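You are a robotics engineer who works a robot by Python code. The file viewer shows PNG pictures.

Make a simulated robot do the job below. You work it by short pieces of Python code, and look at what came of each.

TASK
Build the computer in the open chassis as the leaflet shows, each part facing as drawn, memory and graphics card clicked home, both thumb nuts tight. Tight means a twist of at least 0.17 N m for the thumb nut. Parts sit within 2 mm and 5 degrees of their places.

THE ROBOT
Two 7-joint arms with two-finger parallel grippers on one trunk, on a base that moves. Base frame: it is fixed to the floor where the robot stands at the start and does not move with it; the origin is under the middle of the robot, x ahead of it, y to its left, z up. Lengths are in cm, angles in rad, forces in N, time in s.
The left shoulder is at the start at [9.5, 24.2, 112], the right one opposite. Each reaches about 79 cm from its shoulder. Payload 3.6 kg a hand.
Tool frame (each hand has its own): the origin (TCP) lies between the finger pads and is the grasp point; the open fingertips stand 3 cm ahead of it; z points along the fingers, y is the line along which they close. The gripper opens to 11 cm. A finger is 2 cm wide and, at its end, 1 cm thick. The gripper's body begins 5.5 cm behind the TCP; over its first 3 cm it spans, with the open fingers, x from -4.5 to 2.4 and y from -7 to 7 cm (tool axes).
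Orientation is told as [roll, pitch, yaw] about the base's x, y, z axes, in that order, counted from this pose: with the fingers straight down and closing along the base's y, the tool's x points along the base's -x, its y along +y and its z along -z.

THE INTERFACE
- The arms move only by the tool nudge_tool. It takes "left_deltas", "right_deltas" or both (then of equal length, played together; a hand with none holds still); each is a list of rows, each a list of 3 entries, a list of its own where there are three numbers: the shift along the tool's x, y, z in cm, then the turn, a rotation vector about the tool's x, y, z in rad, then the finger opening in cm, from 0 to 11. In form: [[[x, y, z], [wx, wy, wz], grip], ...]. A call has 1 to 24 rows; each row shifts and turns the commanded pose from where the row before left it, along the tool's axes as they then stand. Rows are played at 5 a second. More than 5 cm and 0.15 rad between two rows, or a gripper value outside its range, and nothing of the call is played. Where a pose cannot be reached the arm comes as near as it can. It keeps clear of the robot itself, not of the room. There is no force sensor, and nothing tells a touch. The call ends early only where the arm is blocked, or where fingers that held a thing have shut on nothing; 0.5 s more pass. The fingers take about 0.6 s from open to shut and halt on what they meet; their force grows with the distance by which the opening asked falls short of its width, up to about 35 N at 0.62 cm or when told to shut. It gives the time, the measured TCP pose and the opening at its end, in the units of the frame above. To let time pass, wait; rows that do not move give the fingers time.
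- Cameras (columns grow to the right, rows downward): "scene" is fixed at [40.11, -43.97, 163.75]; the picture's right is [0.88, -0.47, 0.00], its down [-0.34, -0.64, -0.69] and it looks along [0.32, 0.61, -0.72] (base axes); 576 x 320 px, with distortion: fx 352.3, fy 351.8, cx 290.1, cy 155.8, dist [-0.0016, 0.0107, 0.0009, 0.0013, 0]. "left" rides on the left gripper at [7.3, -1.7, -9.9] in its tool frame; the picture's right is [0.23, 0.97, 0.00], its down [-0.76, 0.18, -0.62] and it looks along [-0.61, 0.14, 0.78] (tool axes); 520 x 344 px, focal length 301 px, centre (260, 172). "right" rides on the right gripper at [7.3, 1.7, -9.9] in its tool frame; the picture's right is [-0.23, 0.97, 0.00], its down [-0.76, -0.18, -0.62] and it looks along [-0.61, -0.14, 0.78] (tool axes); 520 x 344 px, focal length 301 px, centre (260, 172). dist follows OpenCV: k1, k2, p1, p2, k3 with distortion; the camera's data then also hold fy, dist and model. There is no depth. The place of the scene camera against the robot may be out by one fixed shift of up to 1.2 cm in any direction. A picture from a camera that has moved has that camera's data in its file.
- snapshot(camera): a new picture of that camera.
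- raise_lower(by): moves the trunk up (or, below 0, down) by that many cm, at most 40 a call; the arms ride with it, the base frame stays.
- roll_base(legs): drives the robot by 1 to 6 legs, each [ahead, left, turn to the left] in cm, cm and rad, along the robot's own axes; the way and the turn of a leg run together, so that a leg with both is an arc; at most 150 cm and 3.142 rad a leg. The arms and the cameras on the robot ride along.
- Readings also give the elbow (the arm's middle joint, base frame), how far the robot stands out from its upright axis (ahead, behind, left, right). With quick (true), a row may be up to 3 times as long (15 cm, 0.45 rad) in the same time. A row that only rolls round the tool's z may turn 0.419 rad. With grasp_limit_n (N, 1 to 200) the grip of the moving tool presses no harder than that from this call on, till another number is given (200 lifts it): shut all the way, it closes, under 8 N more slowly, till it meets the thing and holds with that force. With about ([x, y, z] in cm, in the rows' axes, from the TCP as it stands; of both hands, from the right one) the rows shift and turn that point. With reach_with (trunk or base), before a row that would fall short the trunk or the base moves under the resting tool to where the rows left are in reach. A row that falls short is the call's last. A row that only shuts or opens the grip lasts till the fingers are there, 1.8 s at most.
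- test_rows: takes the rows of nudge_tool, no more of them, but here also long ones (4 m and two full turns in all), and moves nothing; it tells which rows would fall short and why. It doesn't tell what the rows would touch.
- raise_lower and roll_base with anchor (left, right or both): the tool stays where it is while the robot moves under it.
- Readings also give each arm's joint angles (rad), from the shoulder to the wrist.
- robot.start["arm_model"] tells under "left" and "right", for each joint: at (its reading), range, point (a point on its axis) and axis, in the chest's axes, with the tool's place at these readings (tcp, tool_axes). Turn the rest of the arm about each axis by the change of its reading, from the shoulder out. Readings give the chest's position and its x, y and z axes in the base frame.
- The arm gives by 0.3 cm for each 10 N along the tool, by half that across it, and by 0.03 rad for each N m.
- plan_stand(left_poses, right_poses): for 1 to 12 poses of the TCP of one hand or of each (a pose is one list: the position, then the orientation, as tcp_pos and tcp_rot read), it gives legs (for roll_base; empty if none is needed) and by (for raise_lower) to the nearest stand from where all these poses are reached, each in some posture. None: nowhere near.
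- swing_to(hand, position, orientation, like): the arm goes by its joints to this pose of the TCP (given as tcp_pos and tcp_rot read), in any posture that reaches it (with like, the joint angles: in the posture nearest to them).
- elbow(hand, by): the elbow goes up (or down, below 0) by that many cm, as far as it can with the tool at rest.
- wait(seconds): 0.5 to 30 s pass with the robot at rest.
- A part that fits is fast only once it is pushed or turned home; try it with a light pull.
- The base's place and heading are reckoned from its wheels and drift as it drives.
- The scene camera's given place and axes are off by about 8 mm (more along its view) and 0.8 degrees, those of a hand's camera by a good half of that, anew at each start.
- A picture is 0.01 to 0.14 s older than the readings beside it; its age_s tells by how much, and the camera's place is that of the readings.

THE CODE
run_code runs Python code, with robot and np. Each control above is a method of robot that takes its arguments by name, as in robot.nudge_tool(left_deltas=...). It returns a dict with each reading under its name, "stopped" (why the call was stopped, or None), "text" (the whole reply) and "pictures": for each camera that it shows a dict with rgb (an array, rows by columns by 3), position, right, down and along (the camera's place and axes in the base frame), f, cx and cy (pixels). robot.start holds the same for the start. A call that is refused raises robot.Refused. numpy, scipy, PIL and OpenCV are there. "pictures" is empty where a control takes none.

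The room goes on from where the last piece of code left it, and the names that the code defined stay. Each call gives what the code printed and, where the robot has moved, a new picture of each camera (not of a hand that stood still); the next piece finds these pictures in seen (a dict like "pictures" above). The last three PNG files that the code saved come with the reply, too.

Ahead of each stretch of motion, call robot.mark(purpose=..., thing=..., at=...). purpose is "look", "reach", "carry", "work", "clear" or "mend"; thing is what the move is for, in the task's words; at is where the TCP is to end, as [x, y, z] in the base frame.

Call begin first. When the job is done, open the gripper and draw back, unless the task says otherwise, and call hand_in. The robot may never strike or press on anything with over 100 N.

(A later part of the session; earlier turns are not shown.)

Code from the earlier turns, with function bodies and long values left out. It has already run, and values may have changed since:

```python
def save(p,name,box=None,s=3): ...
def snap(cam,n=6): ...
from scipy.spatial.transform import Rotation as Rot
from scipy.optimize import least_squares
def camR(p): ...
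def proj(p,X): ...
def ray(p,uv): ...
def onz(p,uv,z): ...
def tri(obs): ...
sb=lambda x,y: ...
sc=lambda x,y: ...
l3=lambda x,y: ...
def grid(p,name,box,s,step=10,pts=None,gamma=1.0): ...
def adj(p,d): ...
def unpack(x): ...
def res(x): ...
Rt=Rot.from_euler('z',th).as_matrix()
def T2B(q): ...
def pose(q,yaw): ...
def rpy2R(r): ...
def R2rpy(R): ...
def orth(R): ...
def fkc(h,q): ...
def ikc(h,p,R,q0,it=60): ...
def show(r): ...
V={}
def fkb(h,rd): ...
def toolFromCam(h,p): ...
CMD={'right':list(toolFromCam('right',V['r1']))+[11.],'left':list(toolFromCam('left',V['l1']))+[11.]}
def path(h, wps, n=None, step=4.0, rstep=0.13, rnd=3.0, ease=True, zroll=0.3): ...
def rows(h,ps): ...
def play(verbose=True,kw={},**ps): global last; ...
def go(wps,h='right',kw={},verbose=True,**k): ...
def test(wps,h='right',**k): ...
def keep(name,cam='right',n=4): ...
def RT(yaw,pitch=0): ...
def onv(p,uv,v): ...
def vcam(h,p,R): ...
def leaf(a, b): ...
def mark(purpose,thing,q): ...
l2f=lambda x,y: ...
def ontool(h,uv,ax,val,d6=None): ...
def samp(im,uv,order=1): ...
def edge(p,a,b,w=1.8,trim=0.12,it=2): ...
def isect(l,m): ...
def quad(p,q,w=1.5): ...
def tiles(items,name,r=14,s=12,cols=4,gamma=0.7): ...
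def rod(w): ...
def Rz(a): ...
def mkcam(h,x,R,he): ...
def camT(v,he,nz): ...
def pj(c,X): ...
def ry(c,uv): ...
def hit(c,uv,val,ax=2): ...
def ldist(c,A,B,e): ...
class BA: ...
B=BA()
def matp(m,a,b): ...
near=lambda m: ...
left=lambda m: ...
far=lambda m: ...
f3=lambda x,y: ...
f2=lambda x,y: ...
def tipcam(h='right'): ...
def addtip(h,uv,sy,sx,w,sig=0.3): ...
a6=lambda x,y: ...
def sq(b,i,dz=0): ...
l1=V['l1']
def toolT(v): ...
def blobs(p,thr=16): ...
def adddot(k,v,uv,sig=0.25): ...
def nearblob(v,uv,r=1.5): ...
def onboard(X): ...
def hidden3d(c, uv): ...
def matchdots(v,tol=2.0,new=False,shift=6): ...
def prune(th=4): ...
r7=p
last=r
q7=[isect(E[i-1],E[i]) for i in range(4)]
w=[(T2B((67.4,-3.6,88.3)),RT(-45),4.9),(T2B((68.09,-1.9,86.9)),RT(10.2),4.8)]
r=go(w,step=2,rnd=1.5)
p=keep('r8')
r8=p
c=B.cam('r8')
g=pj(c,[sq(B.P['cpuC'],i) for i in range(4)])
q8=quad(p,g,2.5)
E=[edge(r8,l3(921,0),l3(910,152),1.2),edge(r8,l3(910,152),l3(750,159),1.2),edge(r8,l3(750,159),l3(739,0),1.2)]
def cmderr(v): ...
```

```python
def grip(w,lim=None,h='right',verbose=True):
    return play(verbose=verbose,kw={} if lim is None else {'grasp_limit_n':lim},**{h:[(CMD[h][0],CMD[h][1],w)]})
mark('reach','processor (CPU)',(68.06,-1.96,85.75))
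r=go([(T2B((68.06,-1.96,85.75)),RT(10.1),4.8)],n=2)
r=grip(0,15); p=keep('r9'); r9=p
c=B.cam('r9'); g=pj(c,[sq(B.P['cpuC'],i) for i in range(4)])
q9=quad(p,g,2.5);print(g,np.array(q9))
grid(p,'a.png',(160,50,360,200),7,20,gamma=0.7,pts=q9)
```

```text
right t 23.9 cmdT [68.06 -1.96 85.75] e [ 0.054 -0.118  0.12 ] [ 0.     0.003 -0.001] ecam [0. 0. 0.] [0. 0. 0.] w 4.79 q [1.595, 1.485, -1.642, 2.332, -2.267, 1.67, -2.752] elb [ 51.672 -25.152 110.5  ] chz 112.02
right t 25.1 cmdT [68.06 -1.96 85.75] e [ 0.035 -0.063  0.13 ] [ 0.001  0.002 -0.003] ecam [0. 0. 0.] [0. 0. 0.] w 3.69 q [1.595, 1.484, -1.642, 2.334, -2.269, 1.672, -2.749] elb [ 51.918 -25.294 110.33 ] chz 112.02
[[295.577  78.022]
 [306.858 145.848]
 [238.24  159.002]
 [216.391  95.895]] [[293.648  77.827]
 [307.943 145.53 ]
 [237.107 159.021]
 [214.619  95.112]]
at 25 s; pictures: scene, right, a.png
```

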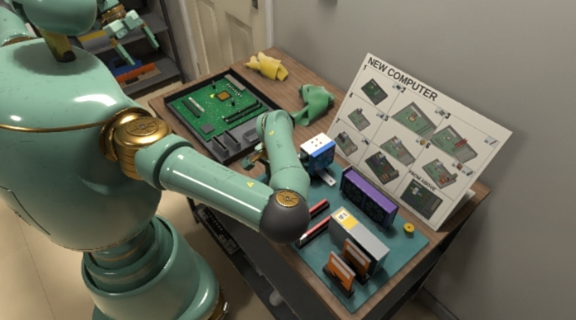

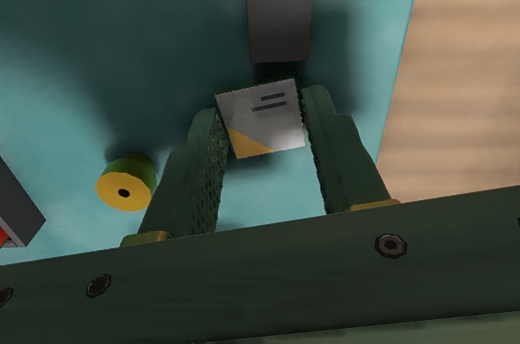

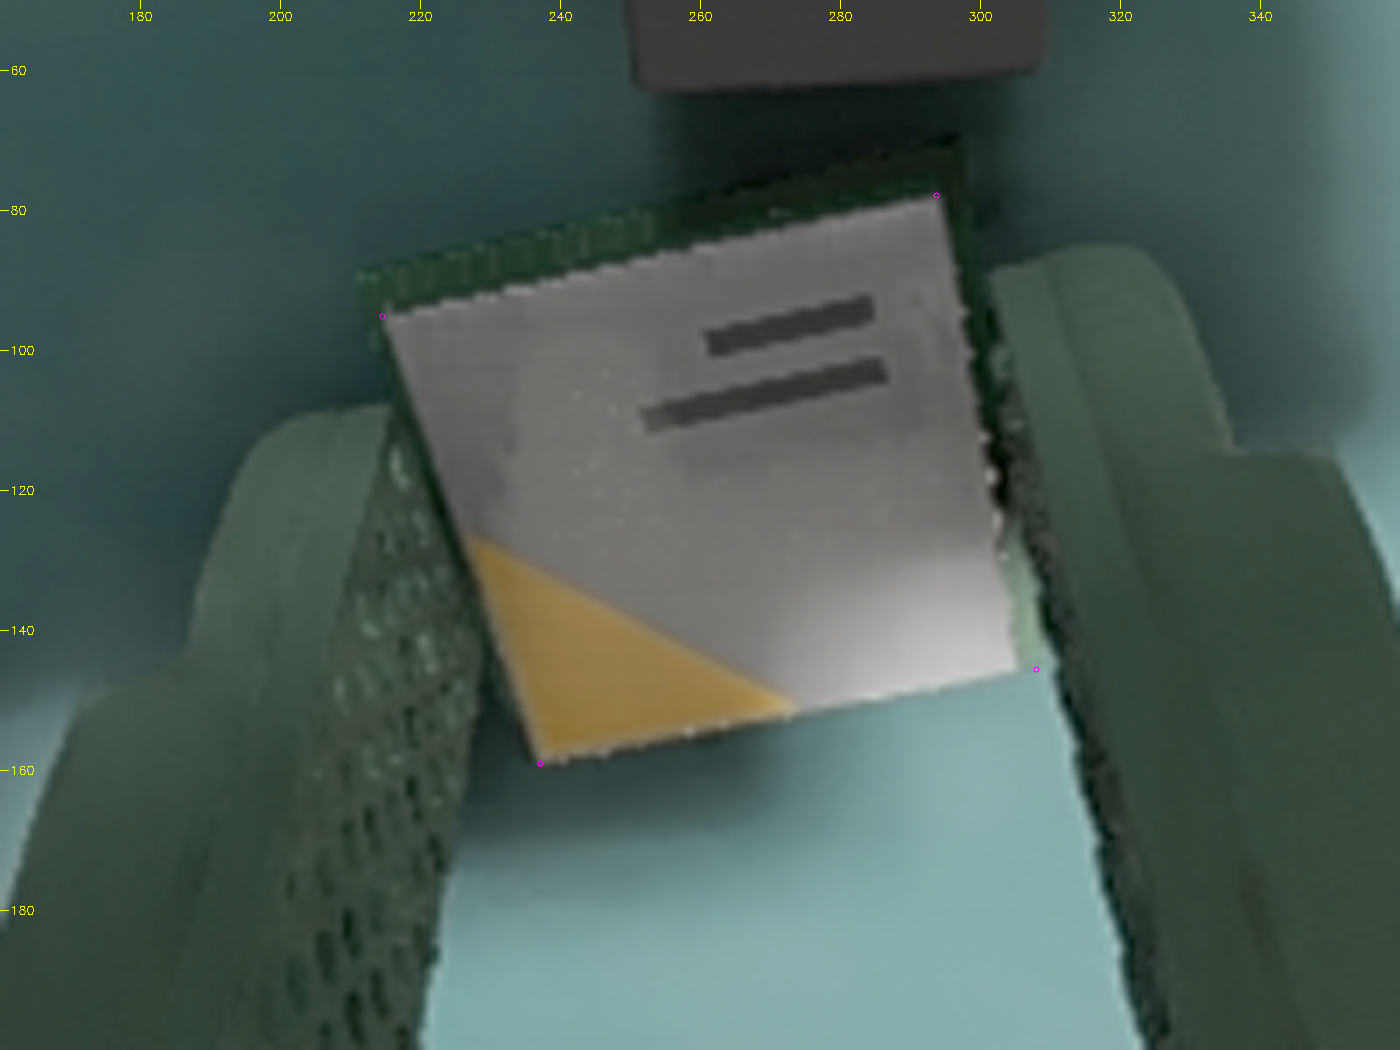

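```python
mark('carry','processor (CPU)',(77.18,40.55,87.0))
w=[(T2B((68.06,-1.9,89.5)),RT(8)),(T2B((69.5,10,96)),RT(-45)),(T2B((72,24,97)),RT(-110))]
test(w+[(T2B((75.5,36,96)),RT(-170))])
r=go(w); p=keep('r10'); grid(p,'a.png',(0,0,520,260),3,20,gamma=0.8)
if not r['stopped']:
    r=go([(T2B((75.5,36,96)),RT(-170))]); p=keep('r11'); grid(p,'b.png',(0,0,520,260),3,20,gamma=0.8)
```

```text
25 rows every row is in reach
right t 29.2 cmdT [72. 24. 97.] e [ 0.163 -0.073  0.08 ] [ 0.003 -0.    -0.006] ecam [0. 0. 0.] [0. 0. 0.] w 3.69 q [1.709, 0.557, -1.34, 1.984, -2.337, 2.208, -0.372] elb [ 70.744  -4.45  110.52 ] chz 112.07
right t 31.3 cmdT [75.5 36.  96. ] e [0.022 0.071 0.06 ] [-0.002  0.003 -0.004] ecam [0. 0. 0.] [0. 0. 0.] w 3.69 q [1.696, 0.161, -1.346, 1.506, -2.463, 2.22, 0.569] elb [ 71.535   7.911 109.29 ] chz 112.03
at 31 s; pictures: scene, right, a.png, b.png
```

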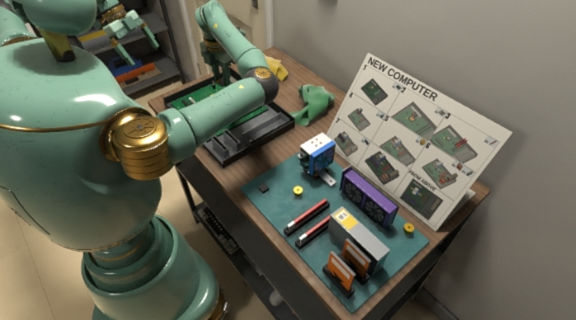

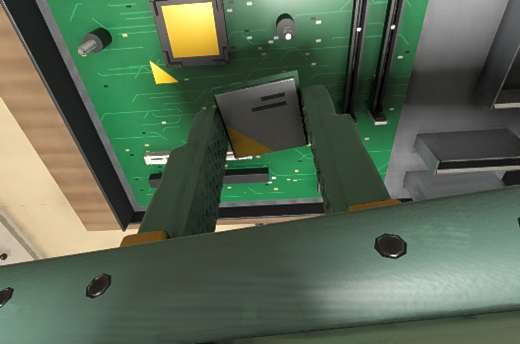

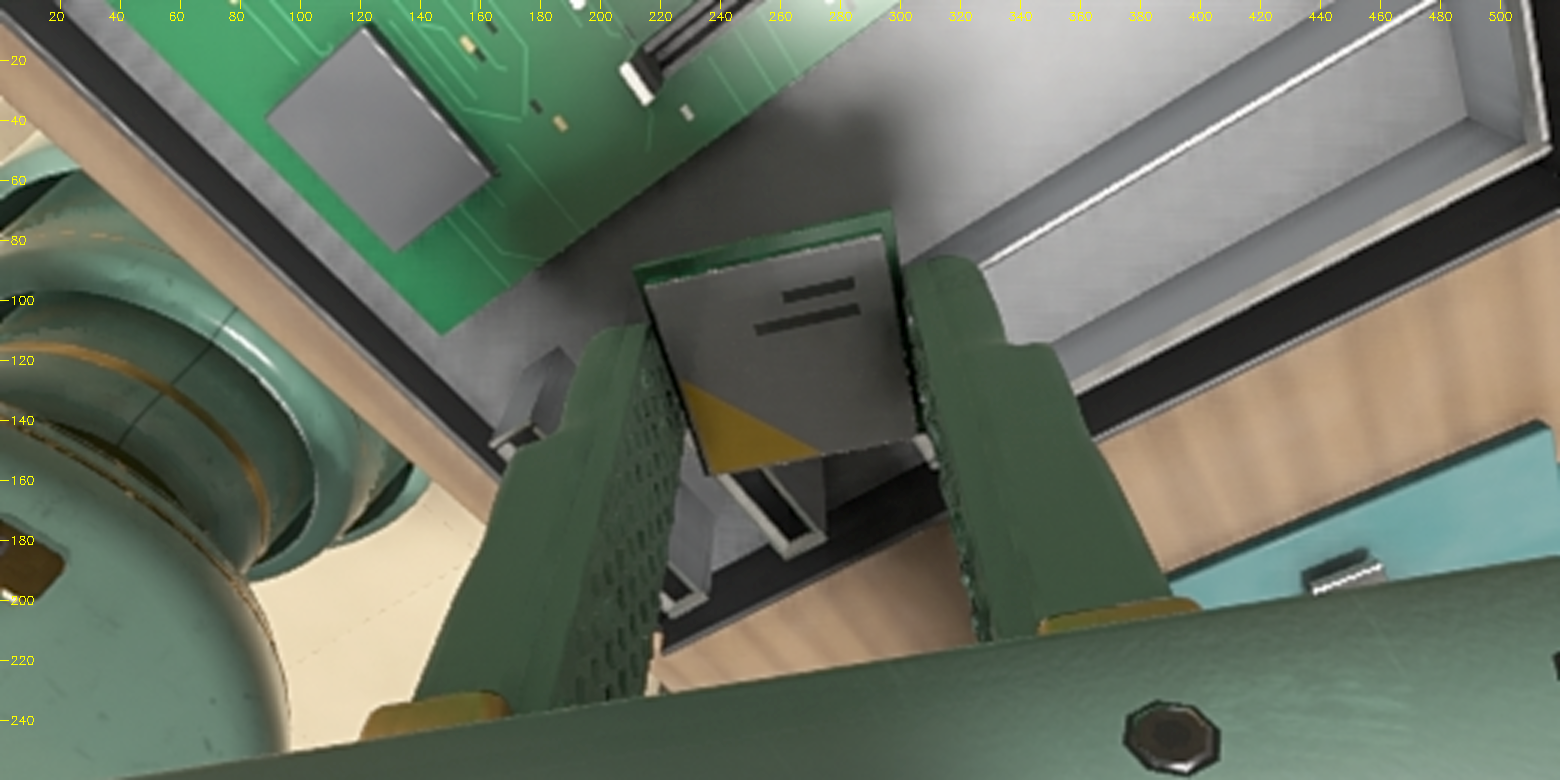

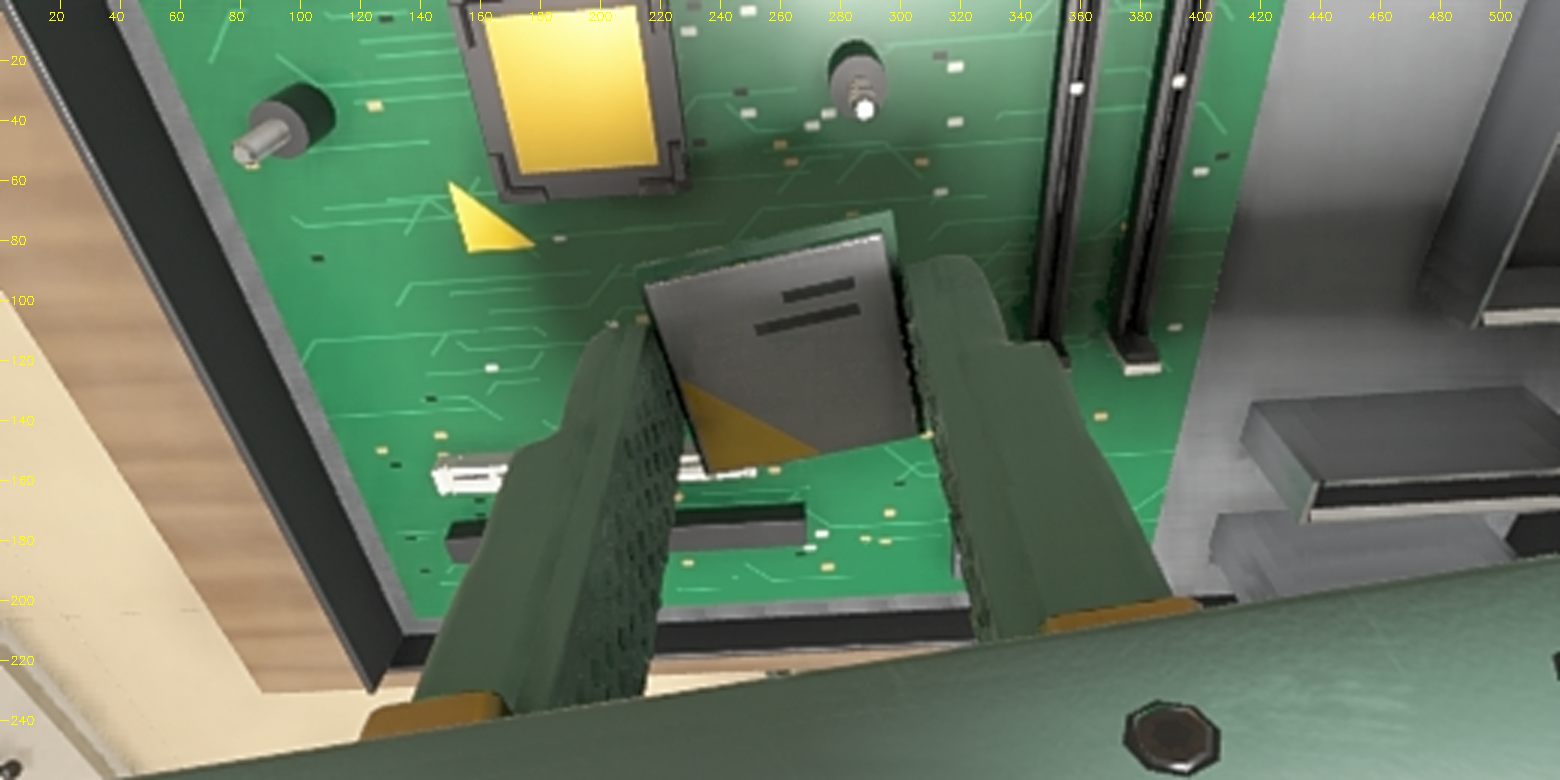

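```python
r11=V['r11'];r10=V['r10']
matchdots('r11'); B.solve(show=3); matchdots('r11',new=True)
g=quad(r11,[l3(520,175),l3(485,21),l3(635,4),l3(659,163)],1.2)
for i in range(4): B.fpt('sock%d'%i,'r11',['sock'],lambda b,i=i:sq(b,i),g[i],.3)
B.pt('studR','r11',l3(865,109),.4);B.pt('studL','r11',l3(243,156),.5)
B.solve();print(prune());B.pr('heright','zb','sock','studR','studL','nr11');print(cmderr('r11'))
# CPU in the hand
qh=quad(r11,[l3(882,233),l3(916,436),l3(711,477),l3(645,286)],1.0); qh2=quad(r10,[l3(882,233),l3(916,436),l3(711,477),l3(645,286)],1.0)
tc=tipcam(); s=B.P['cpuC'][4]
for q in (qh,qh2):
    f=lambda x:(pj(tc,[x[:3]+rod(x[3:])@np.array([a*s/2,b*s/2,0]) for a,b in[(1,1),(-1,1),(-1,-1),(1,-1)]])-q).ravel()
    o=least_squares(lambda x:np.r_[f(x)/.3,x[3:5]/0.01],[0,0,2.6,0,0,0]); print(o.x,o.fun)
so=B.P['sock']
r=go([(T2B((so[0],so[1],90.3)),RT(-180+np.degrees(so[3])))],step=2.5); p=keep('r12'); r12=p; grid(p,'b.png',(0,0,520,260),3,20,gamma=0.8)
```

```text
r11 blobs 33 matched 22 shift [-0.718 -1.136]
it 7 n 335 m 641 chi2 130.6 [('d55@l2', 3.5), ('blkf2@r6', 2.2), ('prior nr7', 1.7)]
r11 blobs 34 matched 22 shift [-0.004 -0.003]
it 7 n 359 m 677 chi2 137.0 [('d55@l2', 3.5), ('blkf2@r6', 2.2), ('prior nr7', 1.7), ('d50@l2', 1.7), ('d30@l2', 1.5), ('studR@l2', 1.5)]
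[]
heright [-0.823  -0.2821  0.6175  0.0009 -0.002  -0.0024 -0.0012] +- [0.03  0.02  0.058 0.001 0.001 0.001 0.002]
zb [83.521] +- [0.06]
sock [77.224 40.582 83.925  0.013  3.243  3.245] +- [0.034 0.035 0.064 0.004 0.018 0.019]
studR [77.288 34.37  86.753] +- [0.036 0.038 0.07 ]
studL [77.142 46.777 86.808] +- [0.042 0.045 0.075]
nr11 [-0.0492 -0.0256  0.0033 -0.0001  0.0002  0.0006] +- [0.037 0.036 0.037 0.001 0.001 0.001]
(array([-0.003,  0.001,  0.047]), array([-0.002,  0.002, -0.003]))
[ 0.003  0.006  2.587 -0.008  0.001 -0.008] [ 0.567 -0.807 -1.066  0.185  0.365  0.171  0.045  0.53  -0.765  0.145]
[ 0.01   0.006  2.558 -0.009 -0.005 -0.005] [ 0.9   -0.756 -1.06   0.001  0.234 -0.126 -0.193  0.896 -0.871 -0.479]
right t 33.3 cmdT [77.224 40.582 90.3  ] e [-0.02  -0.057  0.07 ] [0.006 0.001 0.003] ecam [0. 0. 0.] [0. 0. 0.] w 3.69 q [1.613, 0.01, -1.396, 1.258, -2.482, 2.061, 0.716] elb [ 70.156  12.814 107.19 ] chz 112.06
at 33 s; pictures: scene, right, b.png
```

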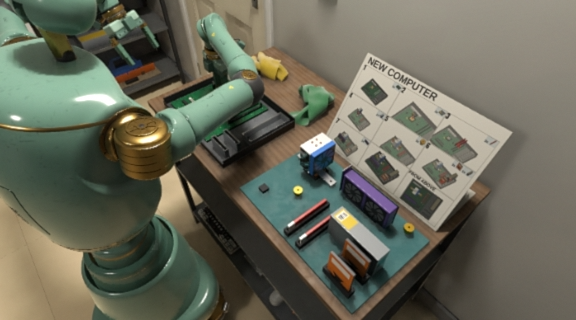

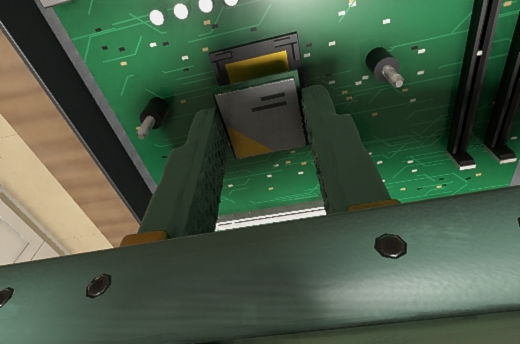

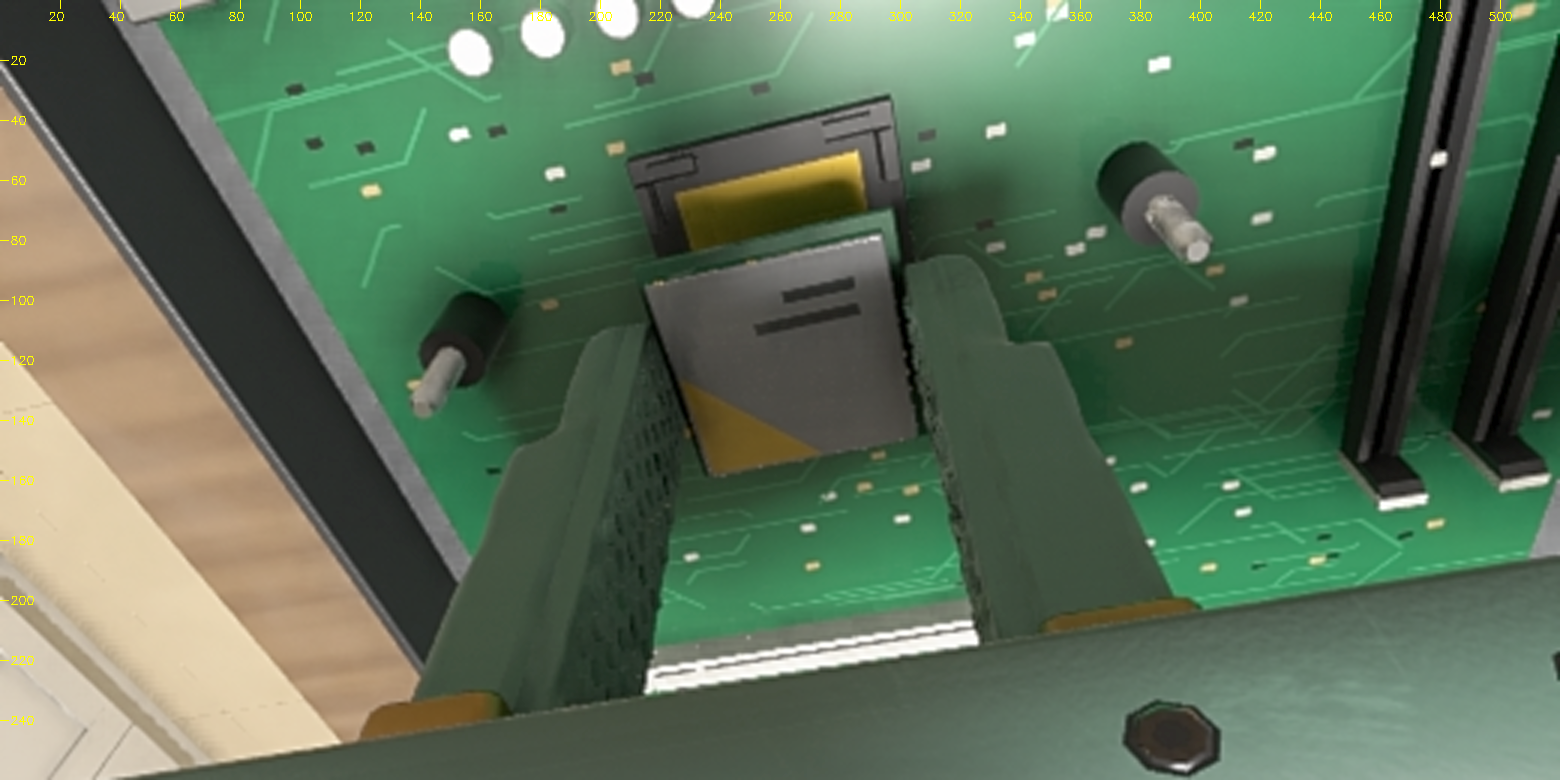

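```python
def loc(v,new=False,show=2):
    matchdots(v); B.solve(show=show,it=4)
    if prune() or new:
        if new: matchdots(v,new=True)
        B.solve(show=show,it=4)
    x,R=B.tool(v); e=cmderr(v); print(v,'tool',x,'rpy deg',np.degrees(R2rpy(R)),'err',*e); return e
matchdots('r12')
B.pt('studR','r12',l3(1197,251),.4);B.pt('studL','r12',l3(421,408),.5)
B.fpt('sock1','r12',['sock'],lambda b:sq(b,1),l3(676,194),.4);B.fpt('sock2','r12',['sock'],lambda b:sq(b,2),l3(859,150),.4)
e,er=loc('r12',True);B.pr('zb','sock','studR','studL')
d=B.P['studL']-B.P['studR']; CY=np.arctan2(-d[0],d[1]); print(CY,(B.P['studL']+B.P['studR'])/2,np.linalg.norm(d))
so=B.P['sock']
r=go([(T2B((so[0]-e[0]*.7,so[1]-e[1]*.7,so[2]+3.6)),RT(-180+np.degrees(CY)))],step=1.5); p=keep('r13'); grid(p,'a.png',(170,40,350,190),7,20,gamma=0.6)
e,er=loc('r13');B.pr('sock')
l=keep('l4','left'); grid(l['rgb'][::-1,::-1],'b.png',(195,160,285,230),14,0,gamma=0.7)
```

```text
r12 blobs 38 matched 29 shift [-0.248  0.085]
r12 blobs 38 matched 29 shift [-0.248  0.085]
it 3 n 365 m 749 chi2 157.1 [('d55@l2', 3.5), ('d30@r11', 2.8)]
r12 blobs 38 matched 29 shift [-0.005  0.004]
it 3 n 381 m 765 chi2 157.4 [('d55@l2', 3.5), ('d30@r11', 3.0)]
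r12 tool [77.18  40.533 90.32 ] rpy deg [  -0.247   -0.017 -179.137] err [-0.044 -0.049  0.02 ] [0.004 0.    0.003]
zb [83.525] +- [0.056]
sock [77.226 40.58  83.928  0.012  3.241  3.24 ] +- [0.029 0.029 0.061 0.004 0.017 0.017]
studR [77.284 34.376 86.77 ] +- [0.031 0.032 0.063]
studL [77.158 46.797 86.793] +- [0.035 0.039 0.068]
0.010156891846186606 [77.221 40.587 86.782] 12.421240806357964
right t 34.5 cmdT [77.257 40.615 87.528] e [0.077 0.098 0.062] [ 0.001  0.    -0.004] ecam [0. 0. 0.] [0. 0. 0.] w 3.69 q [1.585, 0.005, -1.447, 1.232, -2.449, 1.976, 0.759] elb [ 70.084  12.513 105.93 ] chz 112.1
r13 blobs 25 matched 23 shift [-0.482 -1.017]
it 3 n 387 m 817 chi2 172.4 [('d55@l2', 3.5), ('d30@r11', 3.4)]
r13 tool [77.264 40.656 87.566] rpy deg [  -0.041   -0.06  -179.674] err [0.007 0.041 0.038] [ 0.001  0.001 -0.004]
sock [77.244 40.585 83.929  0.012  3.241  3.24 ] +- [0.026 0.026 0.059 0.004 0.017 0.017]
at 35 s; pictures: scene, right, a.png, b.png
```

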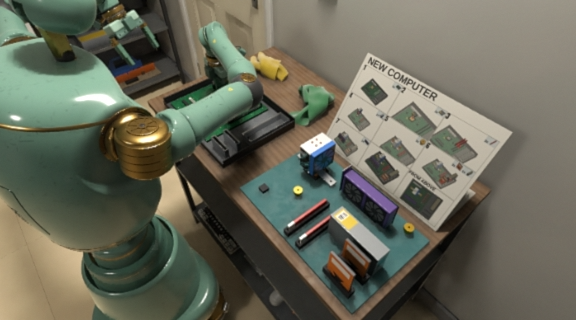

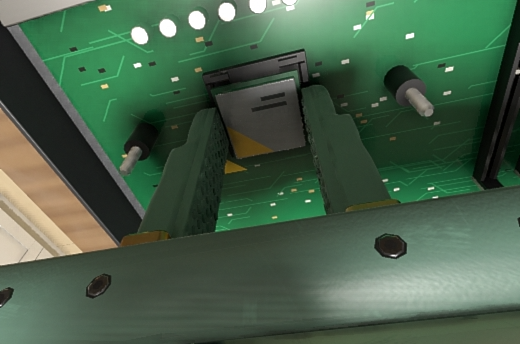

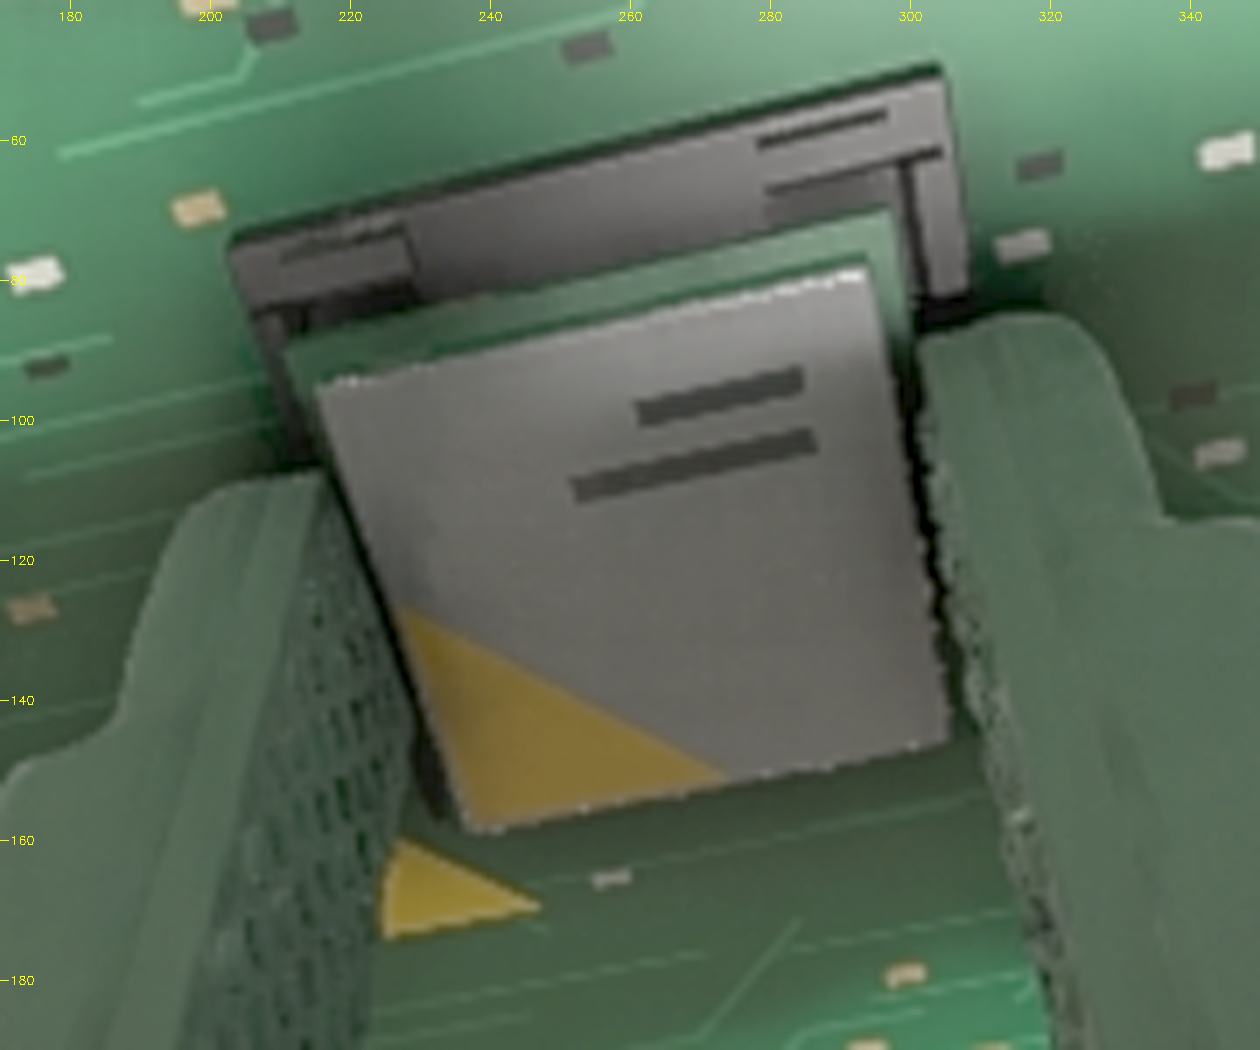

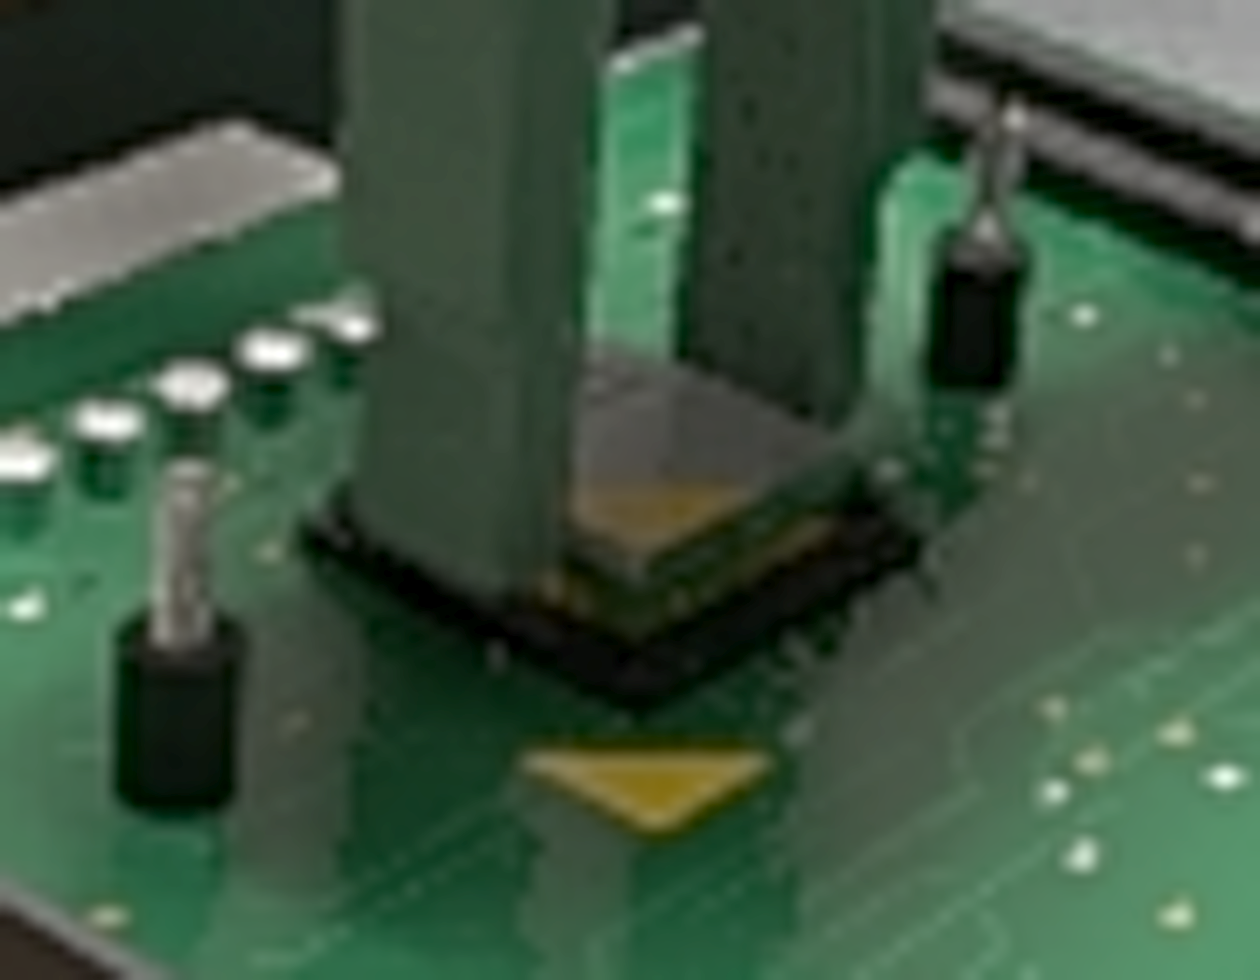

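```python
a7=lambda x,y:(170+x/7,40+y/7)
c=B.cam('r13');so=B.P['sock']
def rel(X): return Rz(-so[3])@(X-so[:3])
for n,uv,z in [('outer foot inner end',a7(757,138),0),('outer foot outer end',a7(888,107),0),('outer top',a7(758,152),.25),('inner top end',a7(765,189),.25),('inner corner',a7(912,160),.25),('side guide end',a7(930,296),.25),('side guide end o',a7(967,290),.25),('L guide end top',a7(410,280),.25),('base corner',a7(945,75),0),('base corner',a7(228,246),0)]: print(n,rel(hit(c,uv,so[2]+z)))
x,R=B.tool('r13')
for uv in (a7(892,207),a7(283,345)): print('cpu bottom corner',hit(tipcam(),uv,2.98),rel(x+R@hit(tipcam(),uv,2.98)))
```

```text
outer foot inner end [ 2.207 -1.11   0.   ]
outer foot outer end [ 2.204 -1.911  0.   ]
outer top [ 2.207 -1.105  0.25 ]
inner top end [ 1.981 -1.103  0.25 ]
inner corner [ 1.947 -1.991  0.25 ]
side guide end [ 1.087 -1.972  0.25 ]
side guide end o [ 1.072 -2.201  0.25 ]
L guide end top [1.939 1.149 0.25 ]
base corner [ 2.309 -2.271  0.   ]
base corner [2.324 2.244 0.   ]
cpu bottom corner [1.841 1.877 2.98 ] [ 1.847 -1.817  0.653]
cpu bottom corner [ 1.843 -1.887  2.98 ] [1.873 1.947 0.656]
at 35 s; pictures: none, as the robot has not moved
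```

```python
def cur(h='right'): return Rt.T@CMD[h][0]
def by(d,n=None,dyaw=0,g=None,**k): return go([(T2B(cur()+d),Rz(dyaw)@CMD['right'][1],g)],n=n,**k)
r=by([-0.015,-0.06,-0.70],n=3,dyaw=0.002); p=keep('r14'); e=loc('r14')
grid(p,'a.png',(170,40,350,190),7,20,gamma=0.6)
```

```text
right t 35.6 cmdT [77.242 40.555 86.828] e [ 0.07  -0.001  0.142] [-0.001 -0.001 -0.   ] ecam [0. 0. 0.] [0. 0. 0.] w 3.69 q [1.574, 0.005, -1.452, 1.229, -2.45, 1.965, 0.756] elb [ 70.05   12.948 105.64 ] chz 112.1
r14 blobs 26 matched 21 shift [0.553 0.382]
it 3 n 393 m 865 chi2 182.3 [('d30@r11', 3.7), ('d55@l2', 3.5)]
r14 tool [77.274 40.566 86.993] rpy deg [  -0.01     0.009 -179.33 ] err [0.032 0.011 0.165] [ 0. -0. -0.]
at 36 s; pictures: scene, right, a.png
```

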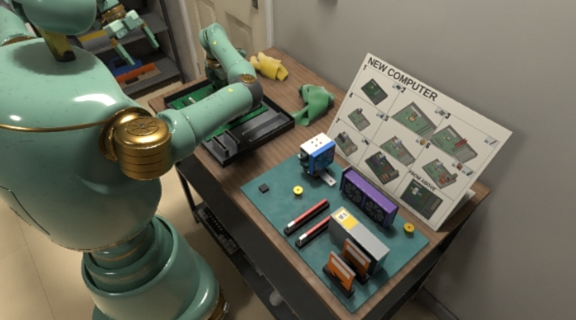

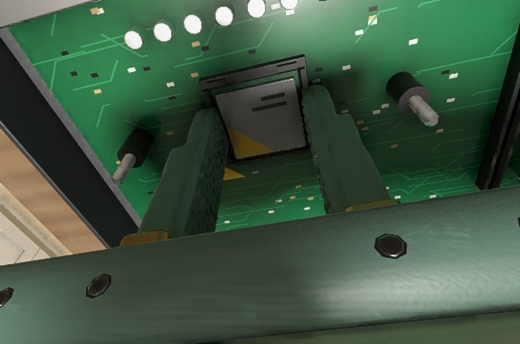

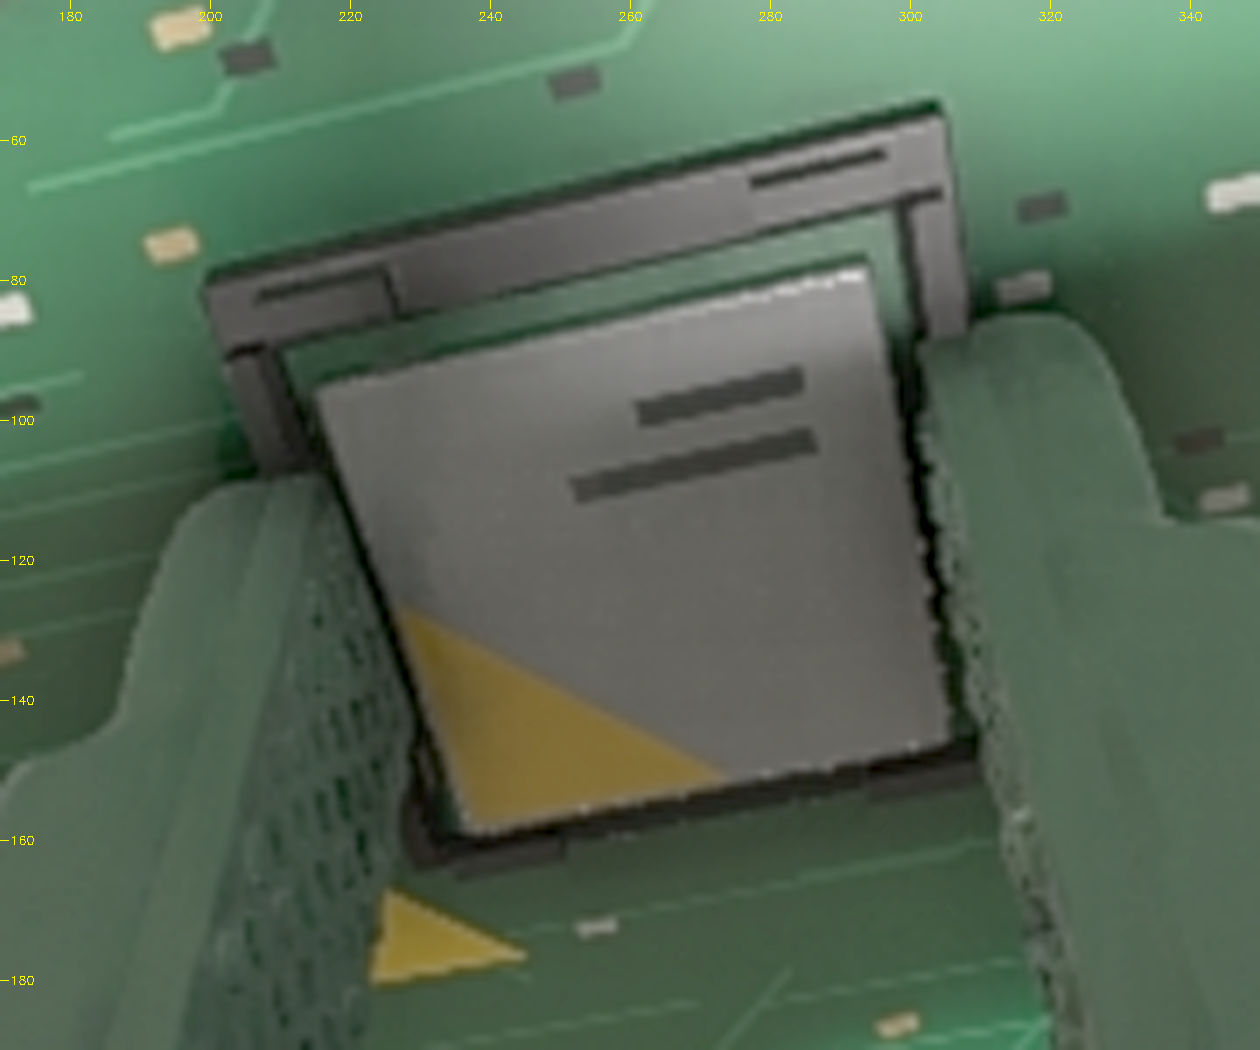

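```python
mark('clear','processor (CPU)',(78,31,96))
r=grip(4.5,verbose=False)
c0_=cur()
r=go([(T2B(c0_+[0,0,4.8]),None,4.5),(T2B((78.5,32,96)),RT(-180),4.5)],step=3,rnd=1.5); p=keep('r15'); r15=p; e=loc('r15',True)
grid(p,'a.png',(0,0,520,260),3,20,gamma=0.7)
l=keep('l5','left'); grid(l,'b.png',(185,120,325,200),11,10,gamma=0.6)
grid(l1,'c.png',(0,0,60,70),14,10,gamma=0.6)
```

```text
right t 38.0 cmdT [78.5 32.  96. ] e [0.08  0.091 0.18 ] [-0.002 -0.     0.003] ecam [0. 0. 0.] [0. 0. 0.] w 4.68 q [1.756, 0.278, -1.421, 1.513, -2.335, 2.121, 0.702] elb [ 71.84    4.195 111.56 ] chz 112.1
r15 blobs 53 matched 38 shift [-0.125 -0.145]
it 3 n 399 m 947 chi2 215.0 [('d13@r15', 4.0), ('d30@r11', 3.7)]
r15 blobs 53 matched 38 shift [-0.019 -0.002]
it 3 n 427 m 975 chi2 214.9 [('d13@r15', 4.0), ('d30@r11', 3.7)]
r15 tool [78.557 32.096 96.205] rpy deg [   0.101   -0.053 -179.785] err [0.057 0.096 0.205] [-0.002  0.001  0.004]
at 38 s; pictures: scene, right, a.png, b.png, c.png
```

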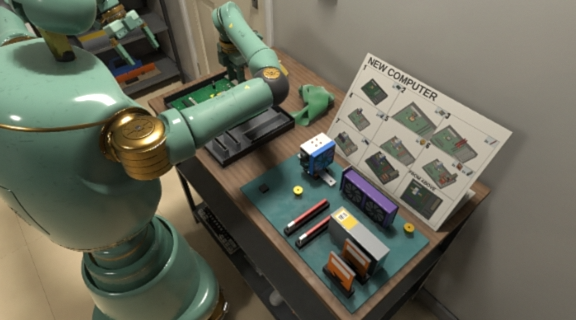

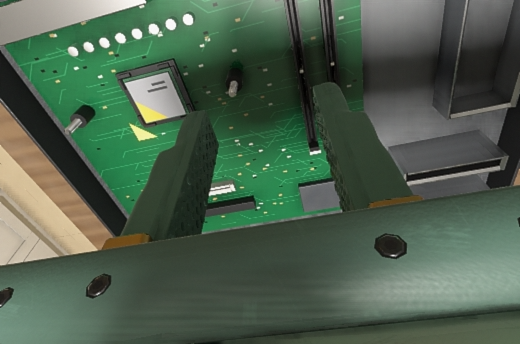

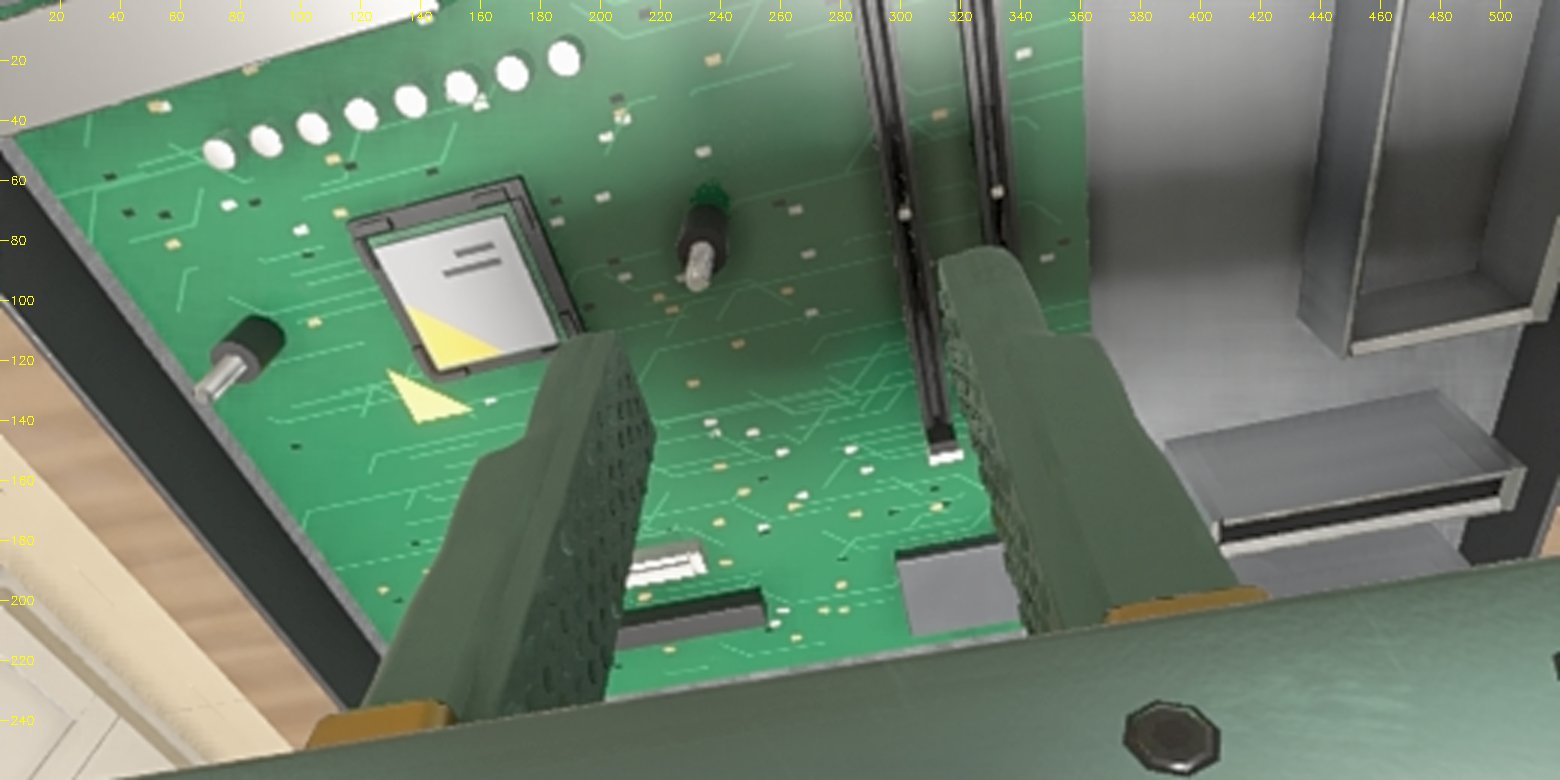

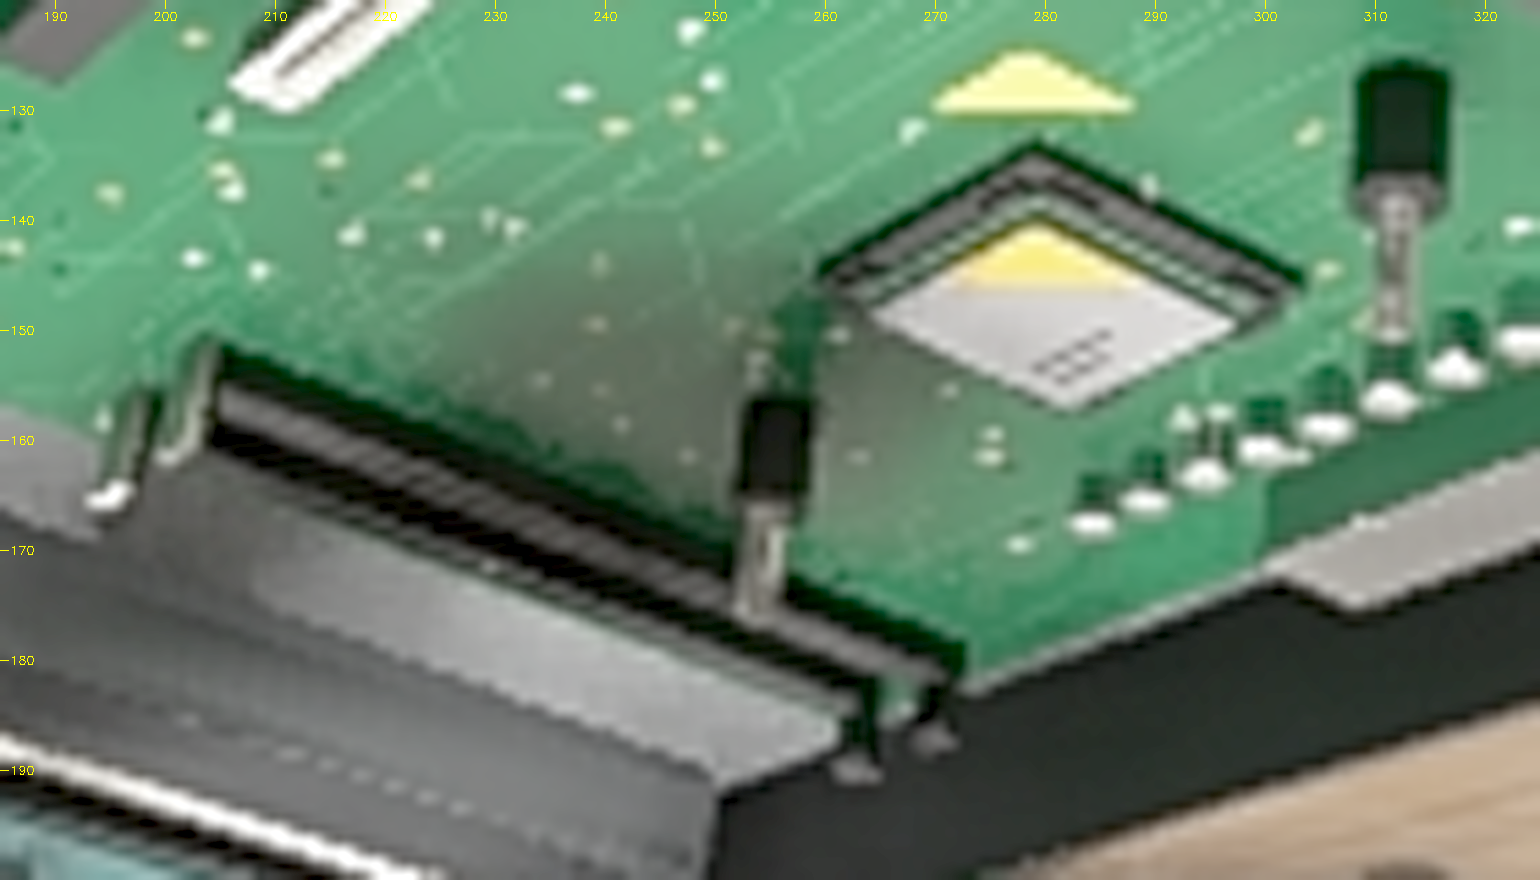

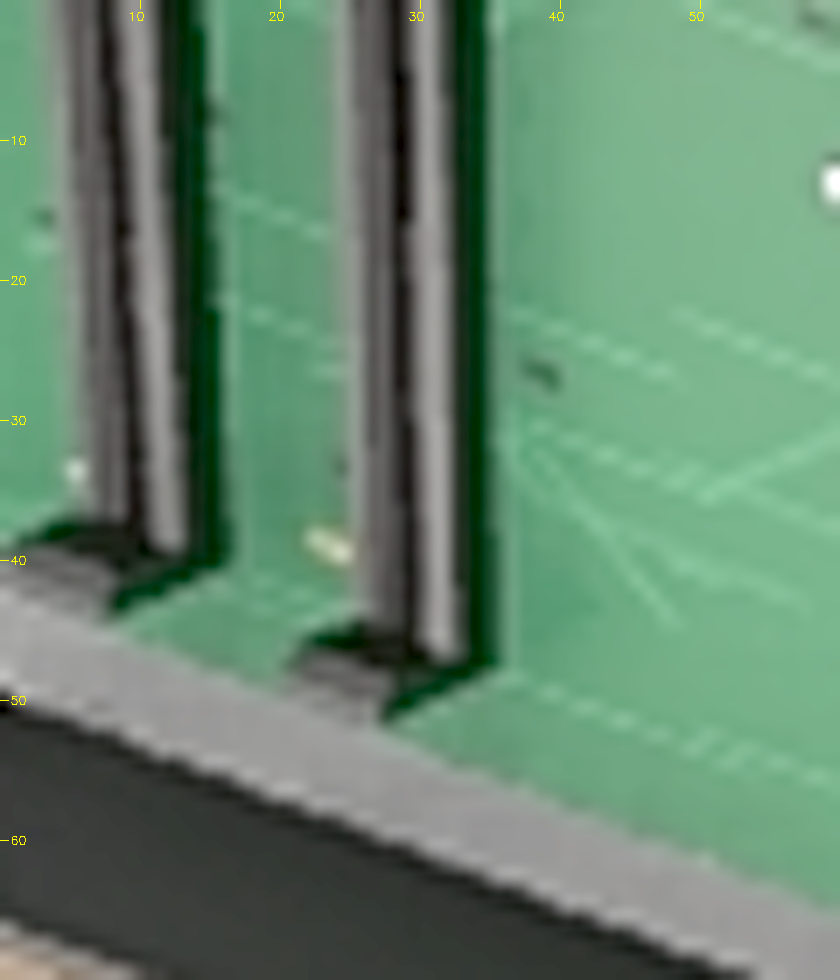

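```python
grid(r12,'a.png',(435,125,520,180),16,10,gamma=0.5)
grid(r15,'b.png',(275,0,350,160),8,10,gamma=0.5)
grid(r10,'c.png',(195,0,270,50),16,10,gamma=0.5)
```

```text
at 38 s; pictures: a.png, b.png, c.png
```

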